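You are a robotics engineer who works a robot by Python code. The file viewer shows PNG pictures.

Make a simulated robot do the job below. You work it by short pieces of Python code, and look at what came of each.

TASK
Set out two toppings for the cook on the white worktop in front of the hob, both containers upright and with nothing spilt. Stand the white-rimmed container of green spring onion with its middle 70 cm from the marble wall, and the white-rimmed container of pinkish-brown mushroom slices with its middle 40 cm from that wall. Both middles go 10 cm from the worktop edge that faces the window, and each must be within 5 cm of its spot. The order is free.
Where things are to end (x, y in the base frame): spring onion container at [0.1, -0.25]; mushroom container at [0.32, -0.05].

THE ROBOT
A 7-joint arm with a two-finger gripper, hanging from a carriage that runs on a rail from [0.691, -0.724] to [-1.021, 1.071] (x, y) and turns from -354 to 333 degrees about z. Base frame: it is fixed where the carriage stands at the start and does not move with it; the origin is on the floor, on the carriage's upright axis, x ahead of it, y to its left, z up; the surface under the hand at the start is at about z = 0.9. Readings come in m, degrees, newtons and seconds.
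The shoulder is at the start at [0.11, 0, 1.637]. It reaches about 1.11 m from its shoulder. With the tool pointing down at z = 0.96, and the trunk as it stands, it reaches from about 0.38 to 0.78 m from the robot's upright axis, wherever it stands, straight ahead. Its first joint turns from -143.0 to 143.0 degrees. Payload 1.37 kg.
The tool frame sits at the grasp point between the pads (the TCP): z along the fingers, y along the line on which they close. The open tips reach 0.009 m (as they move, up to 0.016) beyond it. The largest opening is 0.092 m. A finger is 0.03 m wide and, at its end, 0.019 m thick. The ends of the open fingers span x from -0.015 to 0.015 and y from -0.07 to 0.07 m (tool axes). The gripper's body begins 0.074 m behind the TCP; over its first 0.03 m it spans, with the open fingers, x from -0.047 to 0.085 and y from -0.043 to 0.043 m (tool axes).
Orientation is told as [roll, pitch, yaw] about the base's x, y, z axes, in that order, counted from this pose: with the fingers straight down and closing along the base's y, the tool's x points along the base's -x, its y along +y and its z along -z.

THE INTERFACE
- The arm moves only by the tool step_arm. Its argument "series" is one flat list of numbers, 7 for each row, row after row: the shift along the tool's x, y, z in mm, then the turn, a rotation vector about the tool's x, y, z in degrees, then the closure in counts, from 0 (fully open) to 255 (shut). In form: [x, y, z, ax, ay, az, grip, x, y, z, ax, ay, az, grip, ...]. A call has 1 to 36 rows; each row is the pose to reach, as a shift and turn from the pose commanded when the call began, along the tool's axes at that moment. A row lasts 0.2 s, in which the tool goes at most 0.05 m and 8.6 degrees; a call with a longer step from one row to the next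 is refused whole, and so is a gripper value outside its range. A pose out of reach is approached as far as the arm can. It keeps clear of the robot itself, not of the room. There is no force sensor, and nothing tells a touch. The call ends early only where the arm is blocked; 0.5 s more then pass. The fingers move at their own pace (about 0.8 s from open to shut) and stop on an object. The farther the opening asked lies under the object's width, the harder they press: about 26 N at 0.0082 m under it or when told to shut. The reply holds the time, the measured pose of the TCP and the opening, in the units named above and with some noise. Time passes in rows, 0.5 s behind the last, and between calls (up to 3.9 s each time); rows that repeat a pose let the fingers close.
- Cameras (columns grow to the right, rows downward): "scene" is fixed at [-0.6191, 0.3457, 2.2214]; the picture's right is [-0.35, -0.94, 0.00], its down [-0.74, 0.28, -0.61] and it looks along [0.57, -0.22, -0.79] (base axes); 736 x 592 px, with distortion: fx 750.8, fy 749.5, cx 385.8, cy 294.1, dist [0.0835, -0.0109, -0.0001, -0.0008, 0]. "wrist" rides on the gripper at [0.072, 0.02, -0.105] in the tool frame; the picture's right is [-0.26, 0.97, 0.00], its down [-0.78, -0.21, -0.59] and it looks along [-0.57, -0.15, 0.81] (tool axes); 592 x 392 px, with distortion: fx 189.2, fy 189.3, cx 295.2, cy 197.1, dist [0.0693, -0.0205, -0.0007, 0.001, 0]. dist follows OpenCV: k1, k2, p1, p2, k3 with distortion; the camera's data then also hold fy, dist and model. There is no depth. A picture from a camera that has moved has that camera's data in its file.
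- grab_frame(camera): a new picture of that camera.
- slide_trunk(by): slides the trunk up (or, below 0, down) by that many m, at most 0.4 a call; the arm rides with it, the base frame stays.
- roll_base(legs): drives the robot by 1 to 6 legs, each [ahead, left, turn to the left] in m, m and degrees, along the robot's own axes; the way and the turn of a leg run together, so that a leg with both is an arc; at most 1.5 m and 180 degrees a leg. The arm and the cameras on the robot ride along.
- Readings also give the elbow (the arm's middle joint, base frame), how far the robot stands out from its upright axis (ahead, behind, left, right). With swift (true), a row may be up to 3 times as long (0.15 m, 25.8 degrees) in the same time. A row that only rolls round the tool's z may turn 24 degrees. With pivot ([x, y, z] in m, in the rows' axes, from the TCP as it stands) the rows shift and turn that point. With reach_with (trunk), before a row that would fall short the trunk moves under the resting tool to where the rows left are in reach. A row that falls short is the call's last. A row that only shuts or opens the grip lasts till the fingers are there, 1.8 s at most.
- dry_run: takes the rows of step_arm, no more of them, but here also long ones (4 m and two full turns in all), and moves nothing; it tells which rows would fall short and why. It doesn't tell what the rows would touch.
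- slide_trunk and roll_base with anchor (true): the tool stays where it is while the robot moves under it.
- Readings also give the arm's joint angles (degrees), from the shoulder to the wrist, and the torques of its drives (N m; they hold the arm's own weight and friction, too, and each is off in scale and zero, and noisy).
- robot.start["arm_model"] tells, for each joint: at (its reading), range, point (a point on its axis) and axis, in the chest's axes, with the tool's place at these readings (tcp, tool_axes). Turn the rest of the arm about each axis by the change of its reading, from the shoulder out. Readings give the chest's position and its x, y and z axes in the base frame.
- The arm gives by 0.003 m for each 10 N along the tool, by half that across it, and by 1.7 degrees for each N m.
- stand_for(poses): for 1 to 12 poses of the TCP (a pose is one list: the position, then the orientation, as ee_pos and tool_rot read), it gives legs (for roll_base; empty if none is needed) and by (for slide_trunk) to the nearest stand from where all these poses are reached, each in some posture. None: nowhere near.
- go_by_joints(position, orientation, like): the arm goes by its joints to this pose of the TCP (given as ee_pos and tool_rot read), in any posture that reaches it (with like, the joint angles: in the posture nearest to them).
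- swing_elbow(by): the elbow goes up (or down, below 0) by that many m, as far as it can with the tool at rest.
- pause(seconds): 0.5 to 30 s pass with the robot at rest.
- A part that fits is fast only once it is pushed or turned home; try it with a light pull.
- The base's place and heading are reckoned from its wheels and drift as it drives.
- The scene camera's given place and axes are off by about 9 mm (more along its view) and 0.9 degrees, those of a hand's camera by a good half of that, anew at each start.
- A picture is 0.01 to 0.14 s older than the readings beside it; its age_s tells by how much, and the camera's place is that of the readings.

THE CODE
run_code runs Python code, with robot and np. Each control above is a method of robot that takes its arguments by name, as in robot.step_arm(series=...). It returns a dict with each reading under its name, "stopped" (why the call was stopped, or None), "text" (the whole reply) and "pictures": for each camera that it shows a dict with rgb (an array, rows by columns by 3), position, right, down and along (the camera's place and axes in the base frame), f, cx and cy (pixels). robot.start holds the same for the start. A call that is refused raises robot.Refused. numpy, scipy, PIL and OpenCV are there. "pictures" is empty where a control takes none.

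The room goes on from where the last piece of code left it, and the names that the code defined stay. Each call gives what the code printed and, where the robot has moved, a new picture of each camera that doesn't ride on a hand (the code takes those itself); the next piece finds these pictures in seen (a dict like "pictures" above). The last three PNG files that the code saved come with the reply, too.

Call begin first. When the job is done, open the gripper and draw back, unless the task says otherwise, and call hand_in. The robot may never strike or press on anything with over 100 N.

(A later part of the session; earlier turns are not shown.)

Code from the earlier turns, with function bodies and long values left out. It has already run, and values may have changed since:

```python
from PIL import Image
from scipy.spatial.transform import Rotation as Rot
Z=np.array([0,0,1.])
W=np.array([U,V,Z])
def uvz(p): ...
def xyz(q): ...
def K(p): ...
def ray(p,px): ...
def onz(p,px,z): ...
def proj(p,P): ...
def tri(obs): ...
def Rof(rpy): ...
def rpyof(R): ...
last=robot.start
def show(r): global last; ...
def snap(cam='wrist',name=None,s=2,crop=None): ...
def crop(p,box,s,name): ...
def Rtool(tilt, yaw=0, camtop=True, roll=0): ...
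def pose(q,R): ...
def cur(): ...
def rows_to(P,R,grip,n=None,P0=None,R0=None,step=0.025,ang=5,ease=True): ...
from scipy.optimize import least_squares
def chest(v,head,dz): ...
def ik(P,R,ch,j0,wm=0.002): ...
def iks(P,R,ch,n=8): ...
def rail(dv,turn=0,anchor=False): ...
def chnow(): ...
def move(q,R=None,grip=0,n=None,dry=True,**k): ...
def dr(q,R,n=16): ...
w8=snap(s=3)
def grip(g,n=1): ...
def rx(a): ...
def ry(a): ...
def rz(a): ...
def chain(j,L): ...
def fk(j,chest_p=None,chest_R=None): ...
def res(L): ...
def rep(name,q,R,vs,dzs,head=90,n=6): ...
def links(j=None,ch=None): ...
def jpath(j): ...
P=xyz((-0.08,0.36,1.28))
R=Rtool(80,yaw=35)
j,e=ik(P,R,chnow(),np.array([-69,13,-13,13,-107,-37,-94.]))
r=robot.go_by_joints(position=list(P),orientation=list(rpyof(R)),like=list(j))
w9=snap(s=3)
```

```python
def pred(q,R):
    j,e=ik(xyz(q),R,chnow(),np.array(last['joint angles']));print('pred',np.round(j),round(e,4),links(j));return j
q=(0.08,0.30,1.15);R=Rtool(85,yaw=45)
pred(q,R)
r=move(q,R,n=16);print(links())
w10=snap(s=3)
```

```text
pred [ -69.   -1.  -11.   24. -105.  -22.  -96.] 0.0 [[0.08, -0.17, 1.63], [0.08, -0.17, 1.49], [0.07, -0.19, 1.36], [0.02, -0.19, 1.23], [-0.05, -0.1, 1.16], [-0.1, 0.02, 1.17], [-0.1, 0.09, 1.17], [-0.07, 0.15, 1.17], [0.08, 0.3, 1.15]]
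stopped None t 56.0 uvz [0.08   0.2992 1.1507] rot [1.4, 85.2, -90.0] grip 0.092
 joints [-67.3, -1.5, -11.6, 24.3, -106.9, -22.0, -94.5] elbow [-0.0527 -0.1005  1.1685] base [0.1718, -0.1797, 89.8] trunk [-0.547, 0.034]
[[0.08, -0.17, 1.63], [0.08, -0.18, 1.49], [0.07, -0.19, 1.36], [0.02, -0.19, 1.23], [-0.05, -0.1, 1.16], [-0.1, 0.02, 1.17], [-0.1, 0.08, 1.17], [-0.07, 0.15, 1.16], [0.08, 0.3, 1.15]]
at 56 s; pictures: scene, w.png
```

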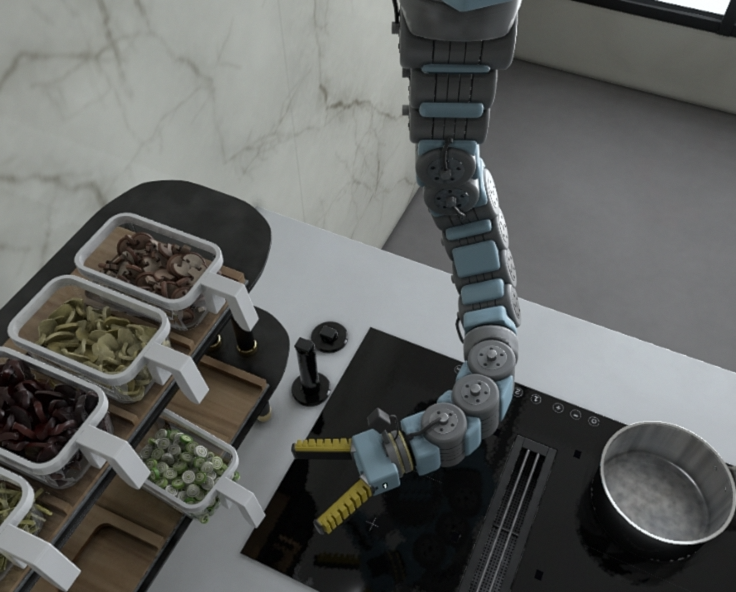

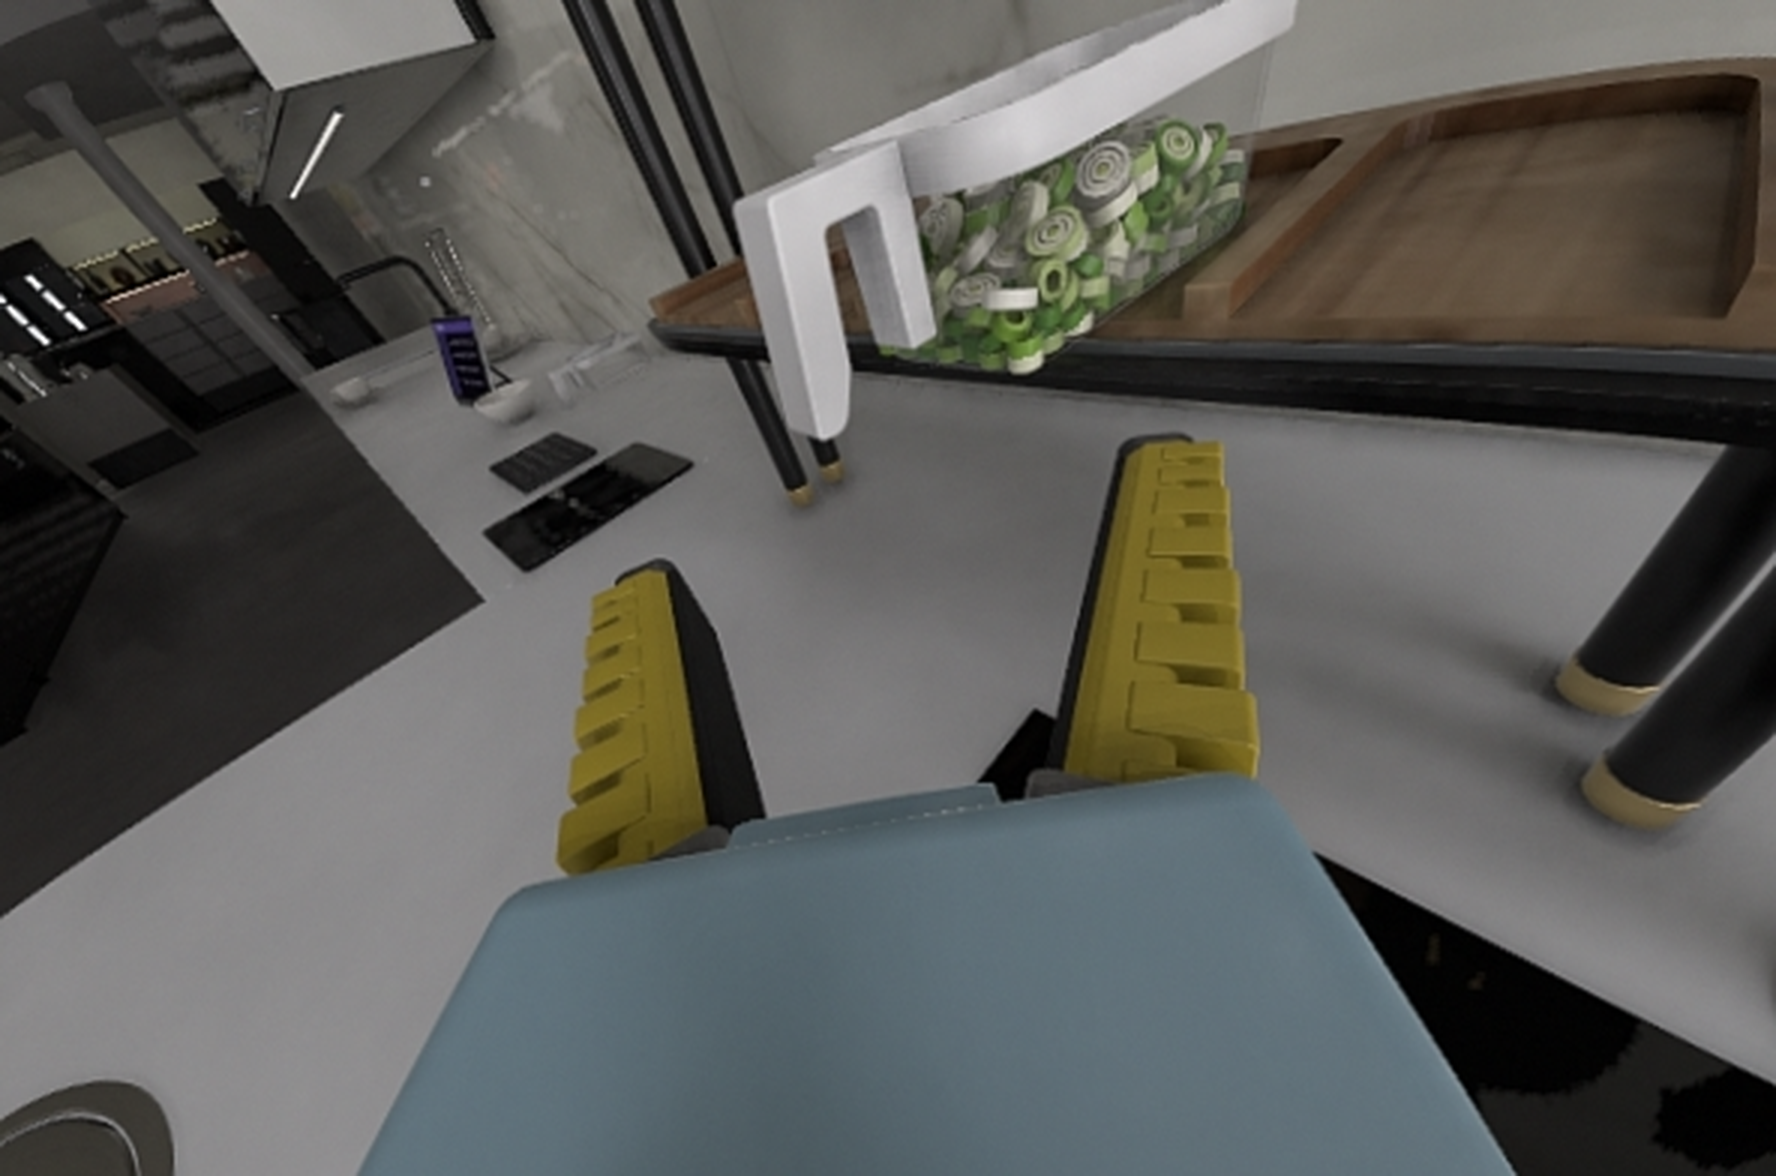

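```python
crop(w10,(230,30,340,160),9,'a.png')
r=move((0.08,0.30,1.20),Rtool(85,yaw=35),n=8)
w11=snap(s=3)
```

```text
stopped None t 57.9 uvz [0.0774 0.3014 1.1981] rot [0.9, 84.7, -100.4] grip 0.092
 joints [-69.2, 0.9, -13.2, 24.3, -109.3, -26.0, -100.7] elbow [-0.0834 -0.0664  1.1911] base [0.1718, -0.1797, 89.8] trunk [-0.547, 0.034]
at 58 s; pictures: scene, a.png, w.png
```

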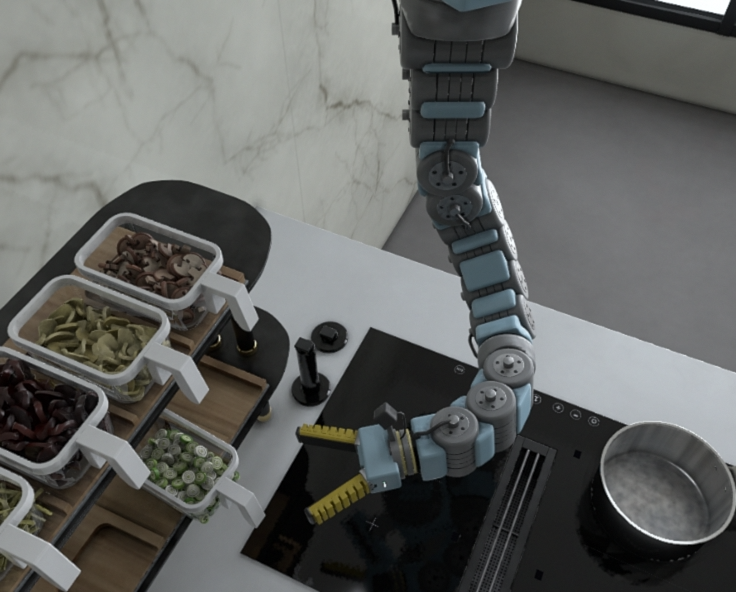

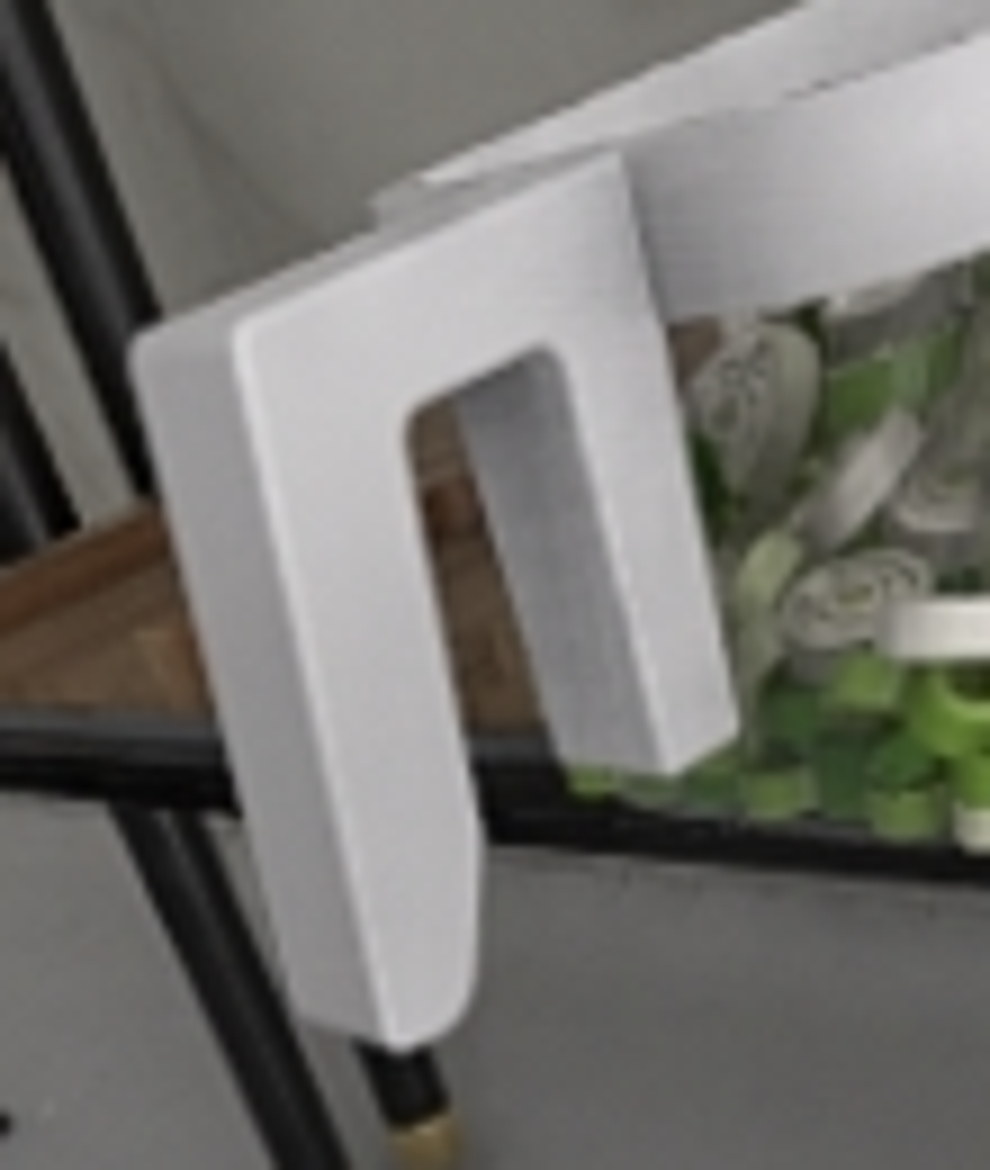

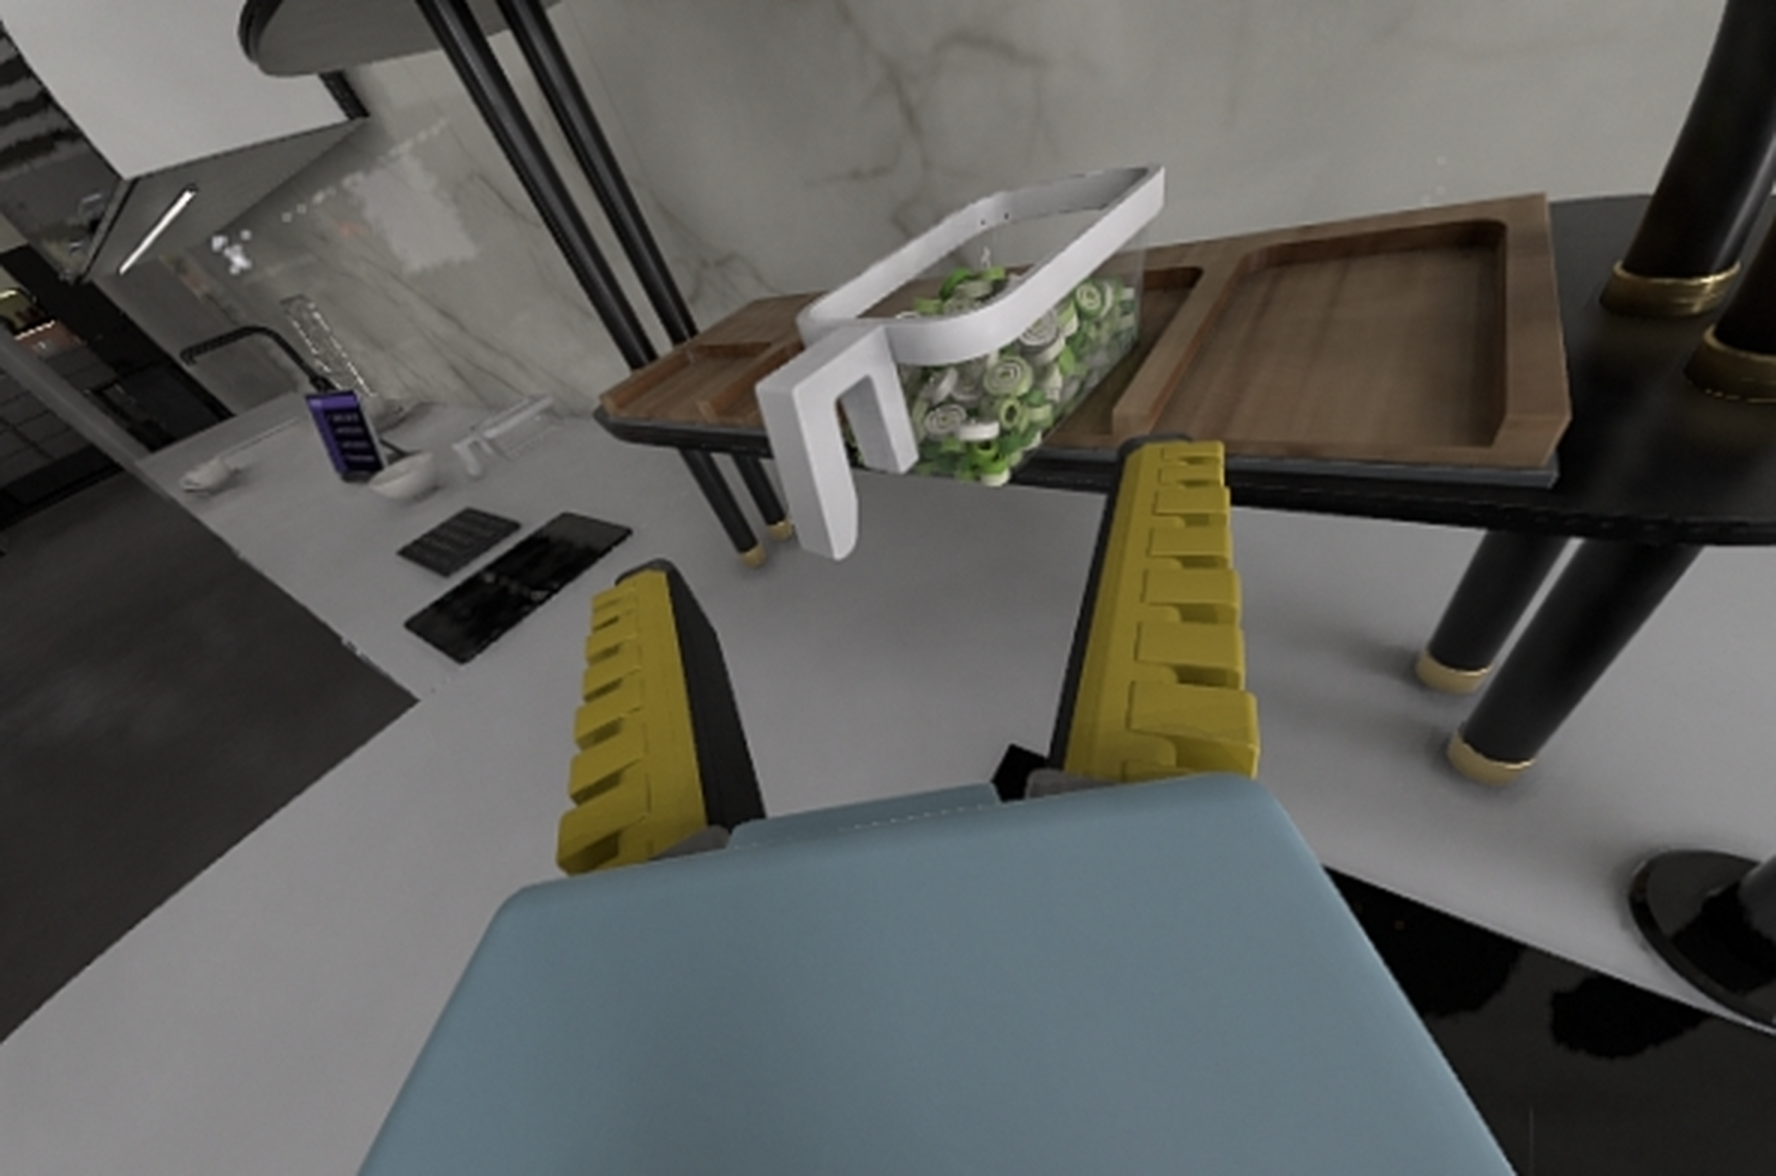

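```python
def c3(x,y): return ((x+.5)/3-.5,(y+.5)/3-.5)
def cc(x,y,o,s): return ((x+.5)/s-.5+o[0],(y+.5)/s-.5+o[1])
a10=lambda x,y:cc(x,y,(230,30),9)
a8=lambda x,y:cc(x,y,(320,50),7)
OBS={
'A':[(w8,a8(390,520)),(w9,c3(1131,352)),(w10,a10(243,328)),(w11,c3(792,394))],
'B':[(w8,a8(277,522)),(w9,c3(1091,349)),(w10,a10(132,345)),(w11,c3(757,388))],
'C':[(w8,a8(460,403)),(w9,c3(1175,306)),(w10,a10(620,152)),(w11,c3(884,327))],
'D':[(w10,a10(398,1050)),(w11,c3(836,560))],
'E':[(w8,a8(275,845)),(w9,c3(1087,468)),(w10,a10(298,1020)),(w11,c3(801,547))],
'F':[(w9,c3(1158,413)),(w10,a10(672,775)),(w11,c3(903,475))],
'trayFR':[(w8,c3(1660,355)),(w11,c3(1571,414))],
'trayBR':[(w8,c3(1535,213)),(w9,c3(1628,192)),(w11,c3(1545,194))],
't1':[(w8,c3(436,685)),(w9,c3(552,562)),(w10,c3(484,533)),(w11,c3(404,625))],
't2':[(w8,c3(525,710)),(w10,c3(525,571)),(w11,c3(462,662))],
't3':[(w9,c3(742,475)),(w10,c3(693,464)),(w11,c3(633,531))],
't4':[(w8,c3(582,552)),(w9,c3(668,460)),(w10,c3(640,443)),(w11,c3(565,513))],
'k1':[(w8,c3(390,614)),(w9,c3(512,498)),(w10,c3(489,467)),(w11,c3(398,551))],
'k2':[(w8,c3(532,568)),(w9,c3(628,471)),(w10,c3(597,452)),(w11,c3(521,523))],
'hobSW':[(w10,c3(1037,709)),(w11,c3(1012,744))],
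'ctr':[(w8,c3(487,754)),(w10,c3(483,601)),(w11,c3(418,701))],
'cab':[(w8,c3(322,167)),(w9,c3(453,65)),(w10,c3(494,39)),(w11,c3(368,118))],
}
def corr(p,x):
    Rc=np.array([p['right'],p['down'],p['along']]).T
    q=dict(p);q['position']=p['position']+Rc@x[:3];R2=Rc@Rot.from_rotvec(x[3:6]).as_matrix()
    q['right'],q['down'],q['along']=R2.T
    return q
def ba(OBS):
    names=list(OBS);P0=np.array([tri(OBS[n])[0] for n in names])
    def f(x):
        out=list(x[:3]/0.003*0.5)+list(x[3:6]/np.radians(0.35)*0.5)
        for i,n in enumerate(names):
            for p,px in OBS[n]: out+=list(proj(corr(p,x[:6]),x[6+3*i:9+3*i])[0]-px)
        return np.array(out)
    s=least_squares(f,np.r_[np.zeros(6),P0.ravel()],loss='soft_l1',f_scale=0.7,x_scale=0.001)
    print('cam',s.x[:3],np.degrees(s.x[3:6]),'rms',np.sqrt(np.mean(s.fun[6:]**2)))
    for i,n in enumerate(names): print(n,uvz(s.x[6+3*i:9+3*i]),uvz(P0[i]))
    return s.x[:6]
CW=ba(OBS)
def onplane(p,px,P0,n):
    d=ray(p,px);return p['position']+d*np.dot(P0-p['position'],n)/np.dot(d,n)
```

```text
cam [-0.0011  0.0011 -0.0022] [-0.4657 -0.2201  0.3536] rms 0.4274064699503032
A [0.1314 0.3708 1.2153] [0.1339 0.3708 1.2168]
B [0.1327 0.3902 1.2157] [0.1357 0.3902 1.2173]
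C [0.1762 0.3643 1.2159] [0.1787 0.3641 1.2178]
D [0.1238 0.3768 1.1475] [0.1262 0.3756 1.149 ]
E [0.1208 0.39   1.1523] [0.1237 0.3892 1.1543]
F [0.1658 0.3658 1.161 ] [0.1687 0.3656 1.1627]
trayFR [0.2315 0.1794 1.1552] [0.2296 0.181  1.1606]
trayBR [0.4187 0.1807 1.1564] [0.4195 0.1808 1.1621]
t1 [0.0411 1.2039 0.9031] [0.0482 1.2004 0.9035]
t2 [0.0423 1.0176 0.9013] [0.0489 1.0108 0.9035]
t3 [0.3084 1.0281 0.8965] [0.3143 1.0251 0.9003]
t4 [0.3099 1.2192 0.8978] [0.3148 1.2129 0.9023]
k1 [0.1273 1.4705 0.9068] [0.1342 1.4666 0.9076]
k2 [0.2585 1.2764 0.9029] [0.2642 1.271  0.9059]
hobSW [0.2156 0.3791 0.8748] [0.2156 0.3745 0.8882]
ctr [-0.0143  1.0164  0.8976] [-0.0072  1.0097  0.8992]
cab [0.5925 1.6475 1.4339] [0.5898 1.6378 1.437 ]
at 58 s; pictures: none, as the robot has not moved
```

```python
A=xyz((0.1314,0.3708,1.2153));C=xyz((0.1762,0.3643,1.2159))
e1=C-A;e1[2]=0;e1/=np.linalg.norm(e1);e2=np.cross(Z,e1);print(np.degrees(np.arctan2(*uvz(e1)[[1,0]])))
c10=corr(w10,CW);c11=corr(w11,CW);c9=corr(w9,CW);c8=corr(w8,CW)
for n,px in dict(A=(243,328),C=(620,152),holeL=(405,410),holeR=(560,340),innerBotL=(672,775),innerBotR=(738,732),barInner=(484,830),barBot=(398,1050),rimBot=(668,318)).items():
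    P=onplane(c10,a10(*px),A,e2)-A;print(n,round(P@e1,4),round(P[2],4))
for n,p,px in [('rim far R',c11,(1164,168)),('rim far L',c11,(985,197)),('rim near L',c11,(803,312)),('rim near R',c11,(985,310)),('9 farR',c9,(1356,172)),('9 farL',c9,(1170,192)),('9 nearL',c9,(1078,290)),('9 nearR',c9,(1262,296)),('9 back',c9,(1260,175))]:
    P=onz(p,c3(*px),1.2157)-A;print(n,round(P@e1,4),round(P@e2,4))
print('tray floor',uvz(tri([(c11,c3(1553,466)),(c8,c3(1645,392)),(c9,c3(1638,397))])[0]))
print('divider',uvz(tri([(c11,c3(1150,415)),(c10,c3(1228,288)),(c8,c3(1324,380))])[0]),uvz(tri([(c11,c3(1150,440)),(c10,c3(1228,320)),(c8,c3(1322,400))])[0]))
print('onion bottom',uvz(tri([(c11,c3(995,487)),(c10,c3(1025,374)),(c9,c3(1222,420))])[0]))
```

```text
-8.255397517312753
A 0.0005 -0.0001
C 0.0455 0.0004
holeL 0.0142 -0.0108
holeR 0.0336 -0.0111
innerBotL 0.0351 -0.0543
innerBotR 0.0458 -0.0539
barInner 0.0089 -0.0488
barBot -0.0104 -0.0654
rimBot 0.0473 -0.0135
rim far R 0.1978 -0.0295
rim far L 0.2027 0.0666
rim near L 0.0594 0.0629
rim near R 0.0593 -0.0335
9 farR 0.1973 -0.0313
9 farL 0.192 0.0685
9 nearL 0.0596 0.0617
9 nearR 0.056 -0.0346
9 back 0.2064 0.0202
tray floor [0.2312 0.1771 1.1384]
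divider [0.2333 0.29   1.1525] [0.2317 0.2887 1.1426]
onion bottom [0.1869 0.3364 1.1438]
at 58 s; pictures: none, as the robot has not moved
```

```python
def tocam(p):
    # corrected wrist camera expressed in the tool frame
    P,R=cur();q=corr(p,CW)
    q['position']=R.T@(q['position']-P)
    for k in ('right','down','along'): q[k]=R.T@q[k]
    return q
move((0.04,0.30,1.22),Rtool(85,yaw=25),n=6)
grip(198,2)
wg=snap(crop=(250,145,340,235),s=12,name='a.png');TC=tocam(wg);print(TC['position'])
im=Image.open('a.png');from PIL import ImageDraw
d=ImageDraw.Draw(im)
for x in (-0.015,0.015):
  for y in (-0.011,0.011):
    for z,c in ((0,'red'),(0.008,'lime'),(0.016,'cyan')):
        a=(proj(TC,np.array([x,y,z]))[0]-(250,145)+.5)*12-.5
        d.ellipse([a[0]-4,a[1]-4,a[0]+4,a[1]+4],fill=c)
im.point(lambda v:int(255*(v/255)**0.6)).save('a.png')
```

```text
stopped None t 59.6 uvz [0.044  0.301  1.2226] rot [1.4, 85.2, -109.9] grip 0.092
 joints [-71.9, 4.7, -13.0, 21.2, -111.7, -32.0, -99.1] elbow [-0.1254 -0.0225  1.2103] base [0.1718, -0.1797, 89.8] trunk [-0.547, 0.034]
stopped None t 60.5 uvz [0.044  0.301  1.2226] rot [1.4, 85.2, -109.9] grip 0.0217
 joints [-71.9, 4.7, -13.0, 21.2, -111.7, -32.0, -99.1] elbow [-0.1254 -0.0225  1.2103] base [0.1718, -0.1797, 89.8] trunk [-0.547, 0.034]
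[ 0.0713  0.0187 -0.1072]
at 61 s; pictures: scene, a.png
```

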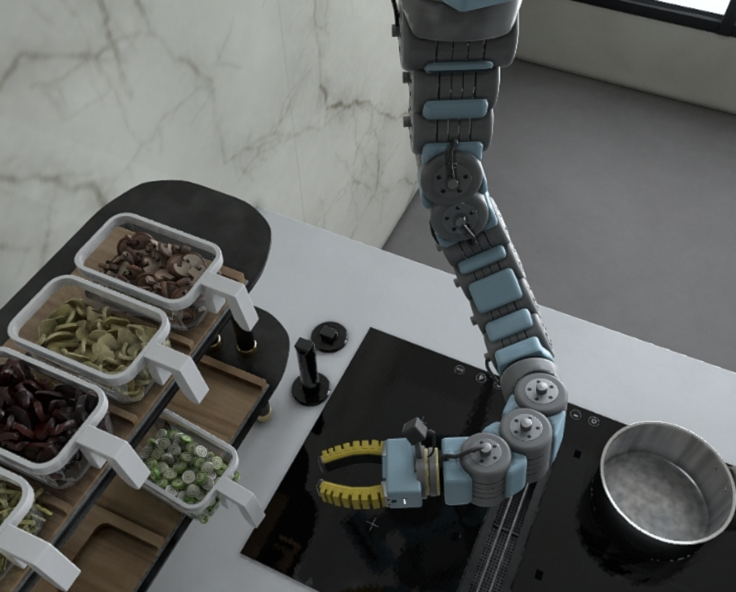

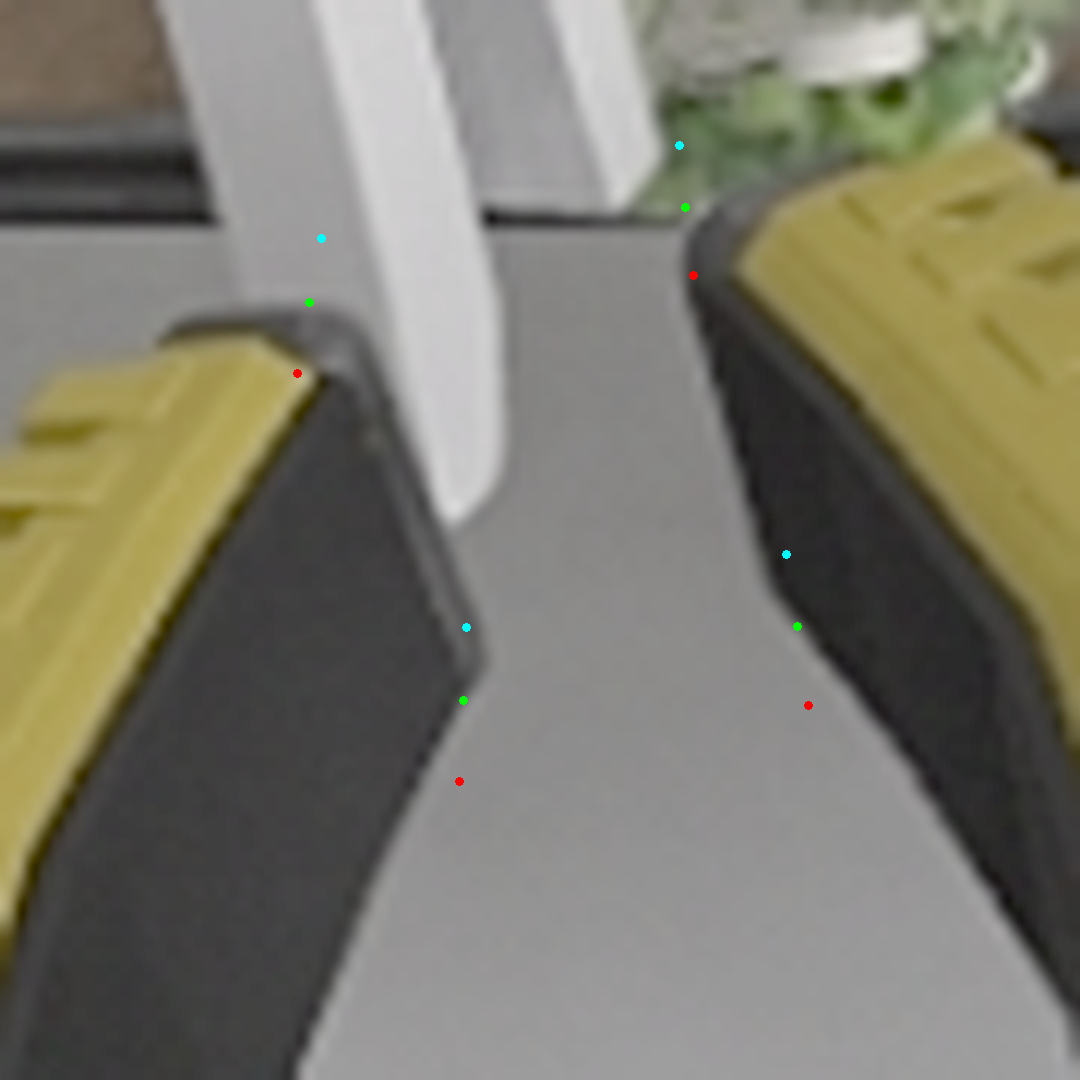

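```python
q=(0.03,0.24,1.50);R=Rtool(85,yaw=25)
pred(q,R)
r=move(q,R,grip=0,n=16);print(links())
w12=snap(s=3)
```

```text
pred [ -86.   10.  -19.   30. -134.  -29. -143.] 0.0002 [[0.08, -0.17, 1.63], [0.05, -0.14, 1.5], [-0.01, -0.1, 1.38], [-0.12, -0.1, 1.31], [-0.22, -0.02, 1.35], [-0.23, 0.06, 1.46], [-0.21, 0.11, 1.5], [-0.16, 0.15, 1.52], [0.03, 0.24, 1.5]]
stopped None t 64.0 uvz [0.029  0.2386 1.4961] rot [-3.1, 84.9, -114.7] grip 0.092
 joints [-85.2, 9.8, -20.0, 30.1, -136.0, -28.4, -140.5] elbow [-0.2197 -0.0282  1.3568] base [0.1718, -0.1797, 89.8] trunk [-0.547, 0.034]
[[0.08, -0.17, 1.63], [0.05, -0.14, 1.5], [-0.01, -0.11, 1.38], [-0.12, -0.11, 1.31], [-0.22, -0.03, 1.35], [-0.23, 0.06, 1.45], [-0.21, 0.1, 1.49], [-0.16, 0.15, 1.51], [0.03, 0.24, 1.49]]
at 64 s; pictures: scene, w.png
```

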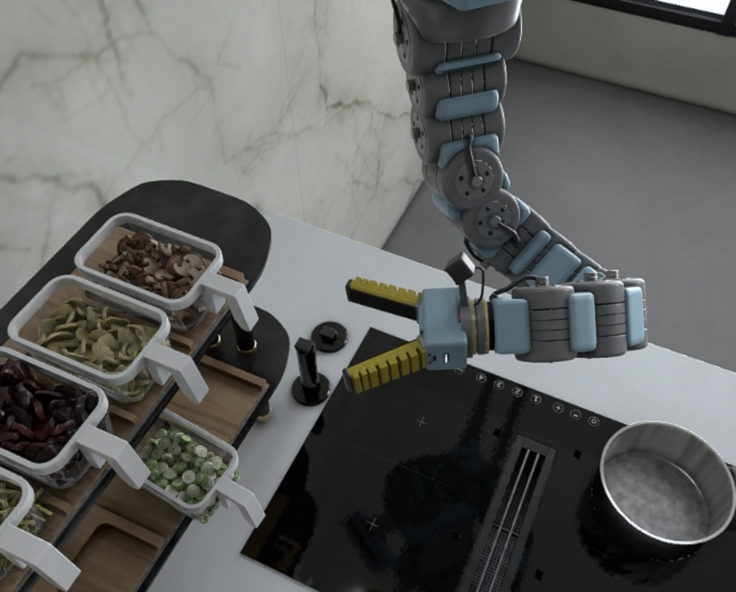

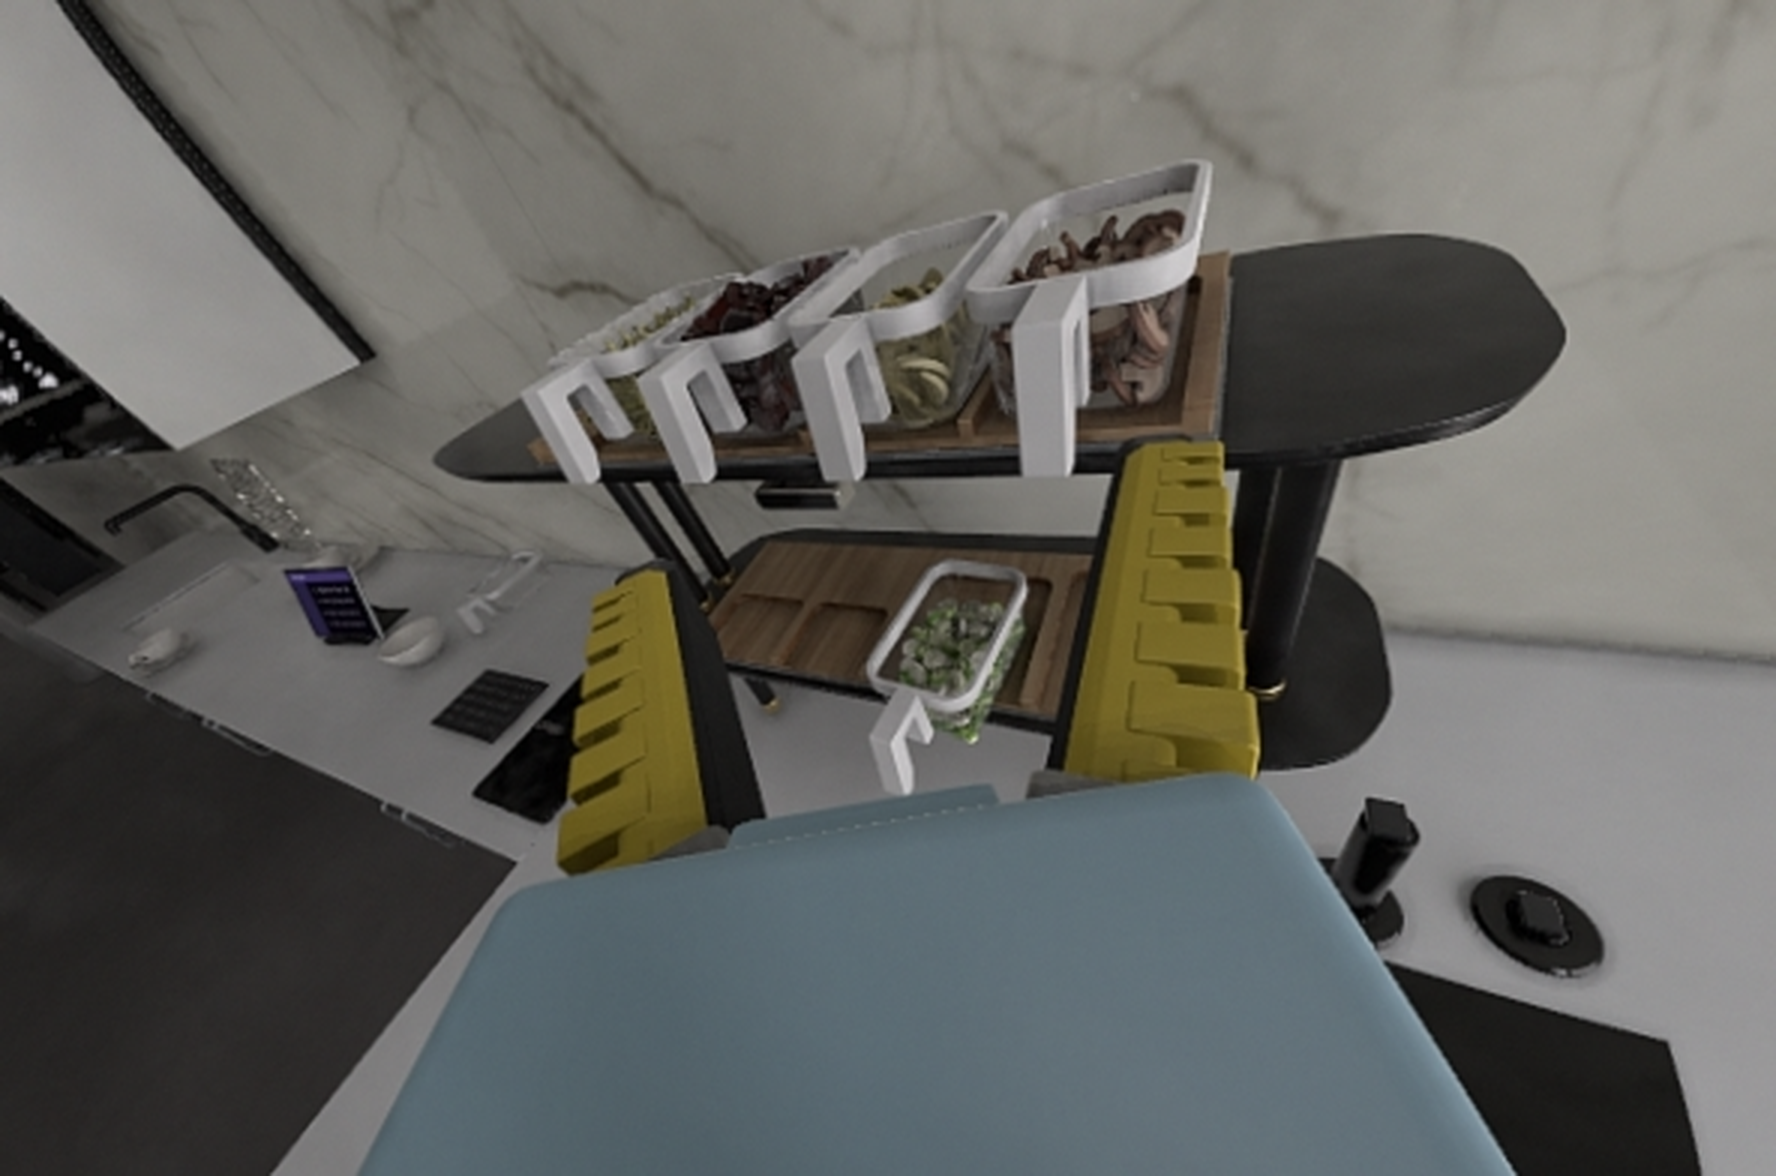

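```python
q=(0.11,0.19,1.50);R=Rtool(85,yaw=35)
pred(q,R)
r=move(q,R,grip=0,n=10)
w13=snap(s=3,name='a.png')
q=(0.10,0.25,1.50);R=Rtool(80,yaw=0)
pred(q,R)
r=move(q,R,grip=0,n=10)
w14=snap(s=3,name='b.png')
```

```text
pred [ -94.    5.    9.   37.  -98.  -38. -168.] 0.1582 [[0.08, -0.17, 1.63], [0.06, -0.16, 1.49], [0.04, -0.13, 1.36], [0.01, -0.05, 1.26], [-0.08, 0.03, 1.3], [-0.13, 0.02, 1.42], [-0.12, 0.05, 1.48], [-0.08, 0.08, 1.52], [0.1, 0.2, 1.5]]
DRY would fall short: row 8, 9, 10 (row 8: joint 4, 6 at its end (1 is at the shoulder); short by 0.009 m and 1.0 degrees; the last pose is in reach with the trunk moved by -0.2 m; with reach_with the robot looks for a place from which the rows are in reach)
pred [ -66.   14.  -19.   25. -137.  -35. -138.] 0.0002 [[0.08, -0.17, 1.63], [0.06, -0.13, 1.5], [0.01, -0.05, 1.4], [-0.1, -0.0, 1.34], [-0.18, 0.1, 1.38], [-0.2, 0.18, 1.48], [-0.17, 0.22, 1.52], [-0.11, 0.25, 1.54], [0.1, 0.25, 1.5]]
stopped None t 66.4 uvz [0.0983 0.2507 1.5009] rot [-0.6, 80.1, -136.8] grip 0.092
 joints [-69.2, 13.5, -14.9, 25.3, -132.4, -36.1, -139.5] elbow [-0.1774  0.1035  1.3704] base [0.1718, -0.1797, 89.8] trunk [-0.547, 0.034]
at 66 s; pictures: scene, a.png, b.png
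```

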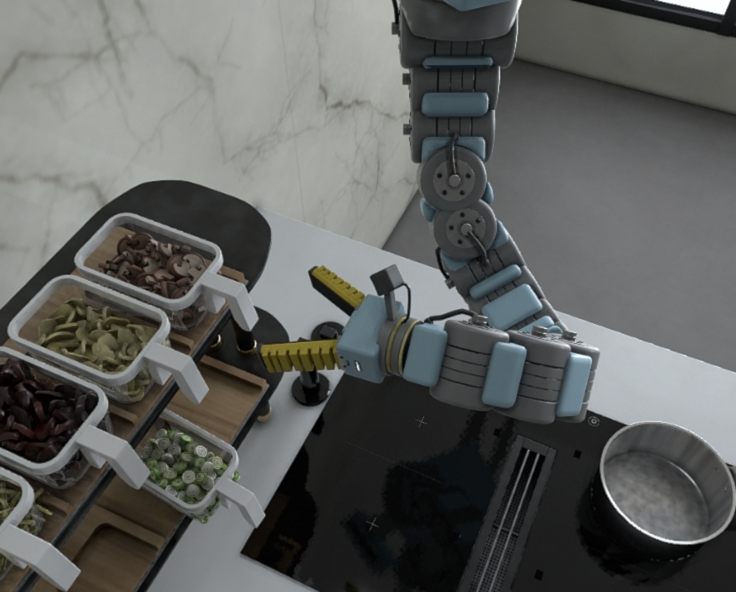

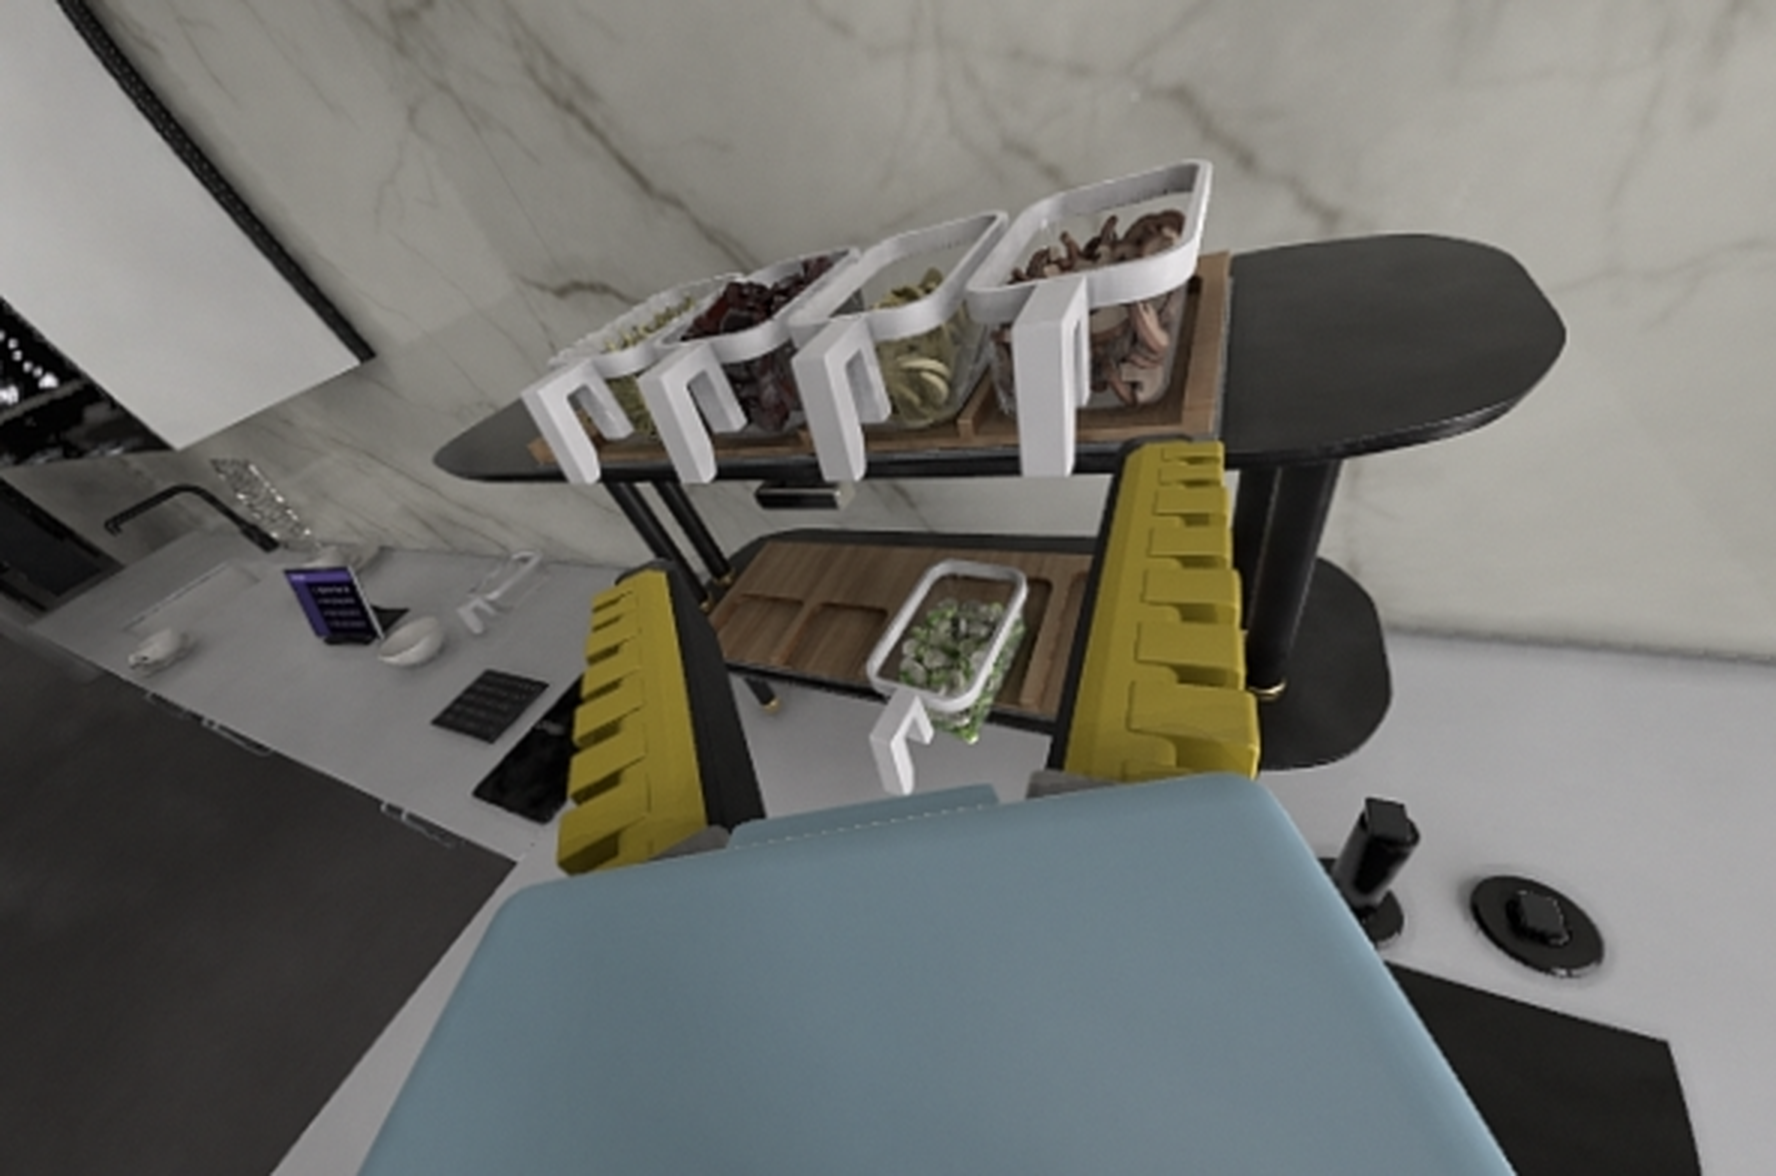

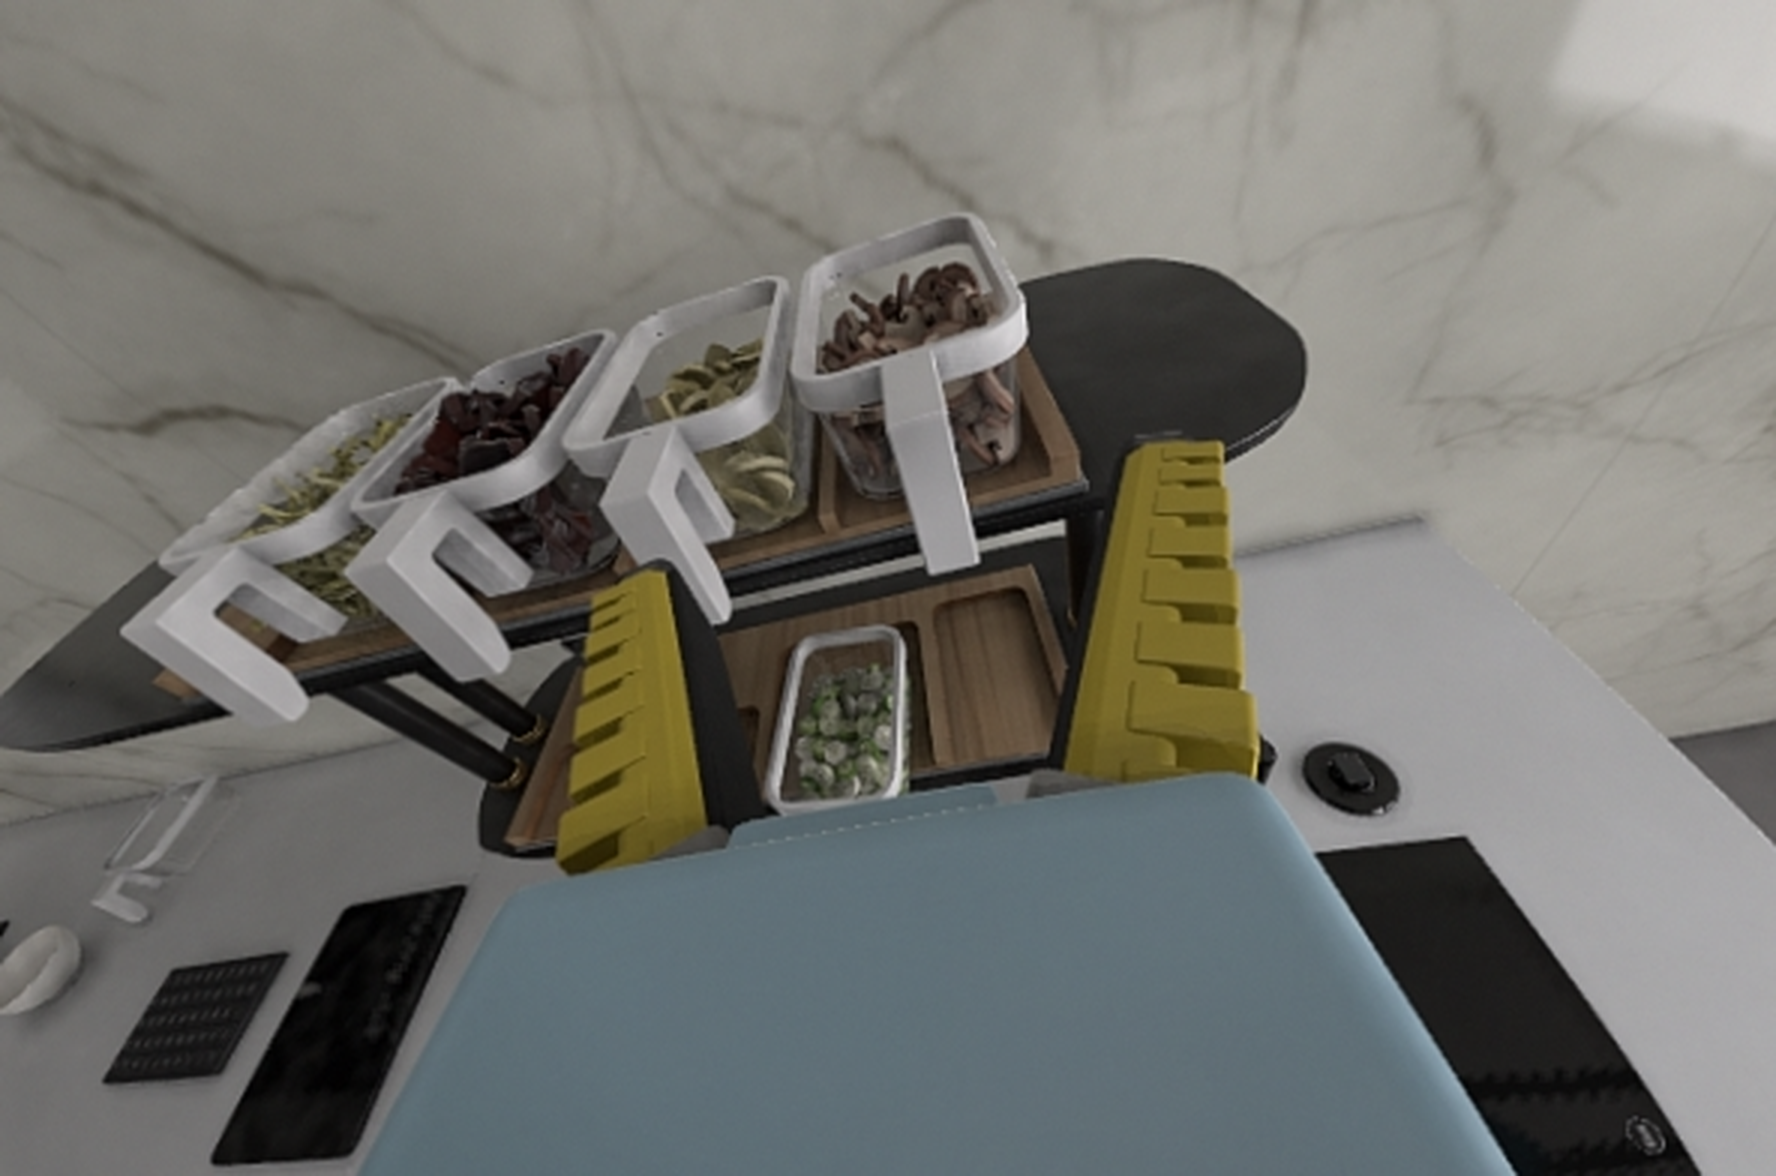

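```python
for q,y in [((0.12,0.19,1.48),12),((0.11,0.19,1.48),8),((0.10,0.2,1.48),10)]:
    R=Rtool(82,yaw=y);pred(q,R)
    r=move(q,R,grip=0,n=8)
    if r: break
w15=snap(s=3,name='w.png')
crop(w15,(220,70,360,200),8,'a.png')
crop(w14,(250,60,380,200),8,'b.png')
```

```text
pred [ -81.    9.  -19.   33. -138.  -29. -145.] 0.0002 [[0.08, -0.17, 1.63], [0.06, -0.14, 1.5], [0.01, -0.11, 1.38], [-0.1, -0.09, 1.3], [-0.19, -0.0, 1.35], [-0.18, 0.07, 1.45], [-0.14, 0.11, 1.49], [-0.09, 0.15, 1.51], [0.12, 0.19, 1.48]]
stopped None t 68.5 uvz [0.1208 0.1885 1.4833] rot [-0.6, 81.9, -124.8] grip 0.092
 joints [-81.1, 8.6, -18.3, 32.9, -136.6, -28.9, -145.3] elbow [-0.1844 -0.0056  1.3491] base [0.1718, -0.1797, 89.8] trunk [-0.547, 0.034]
at 68 s; pictures: scene, w.png, a.png, b.png
```

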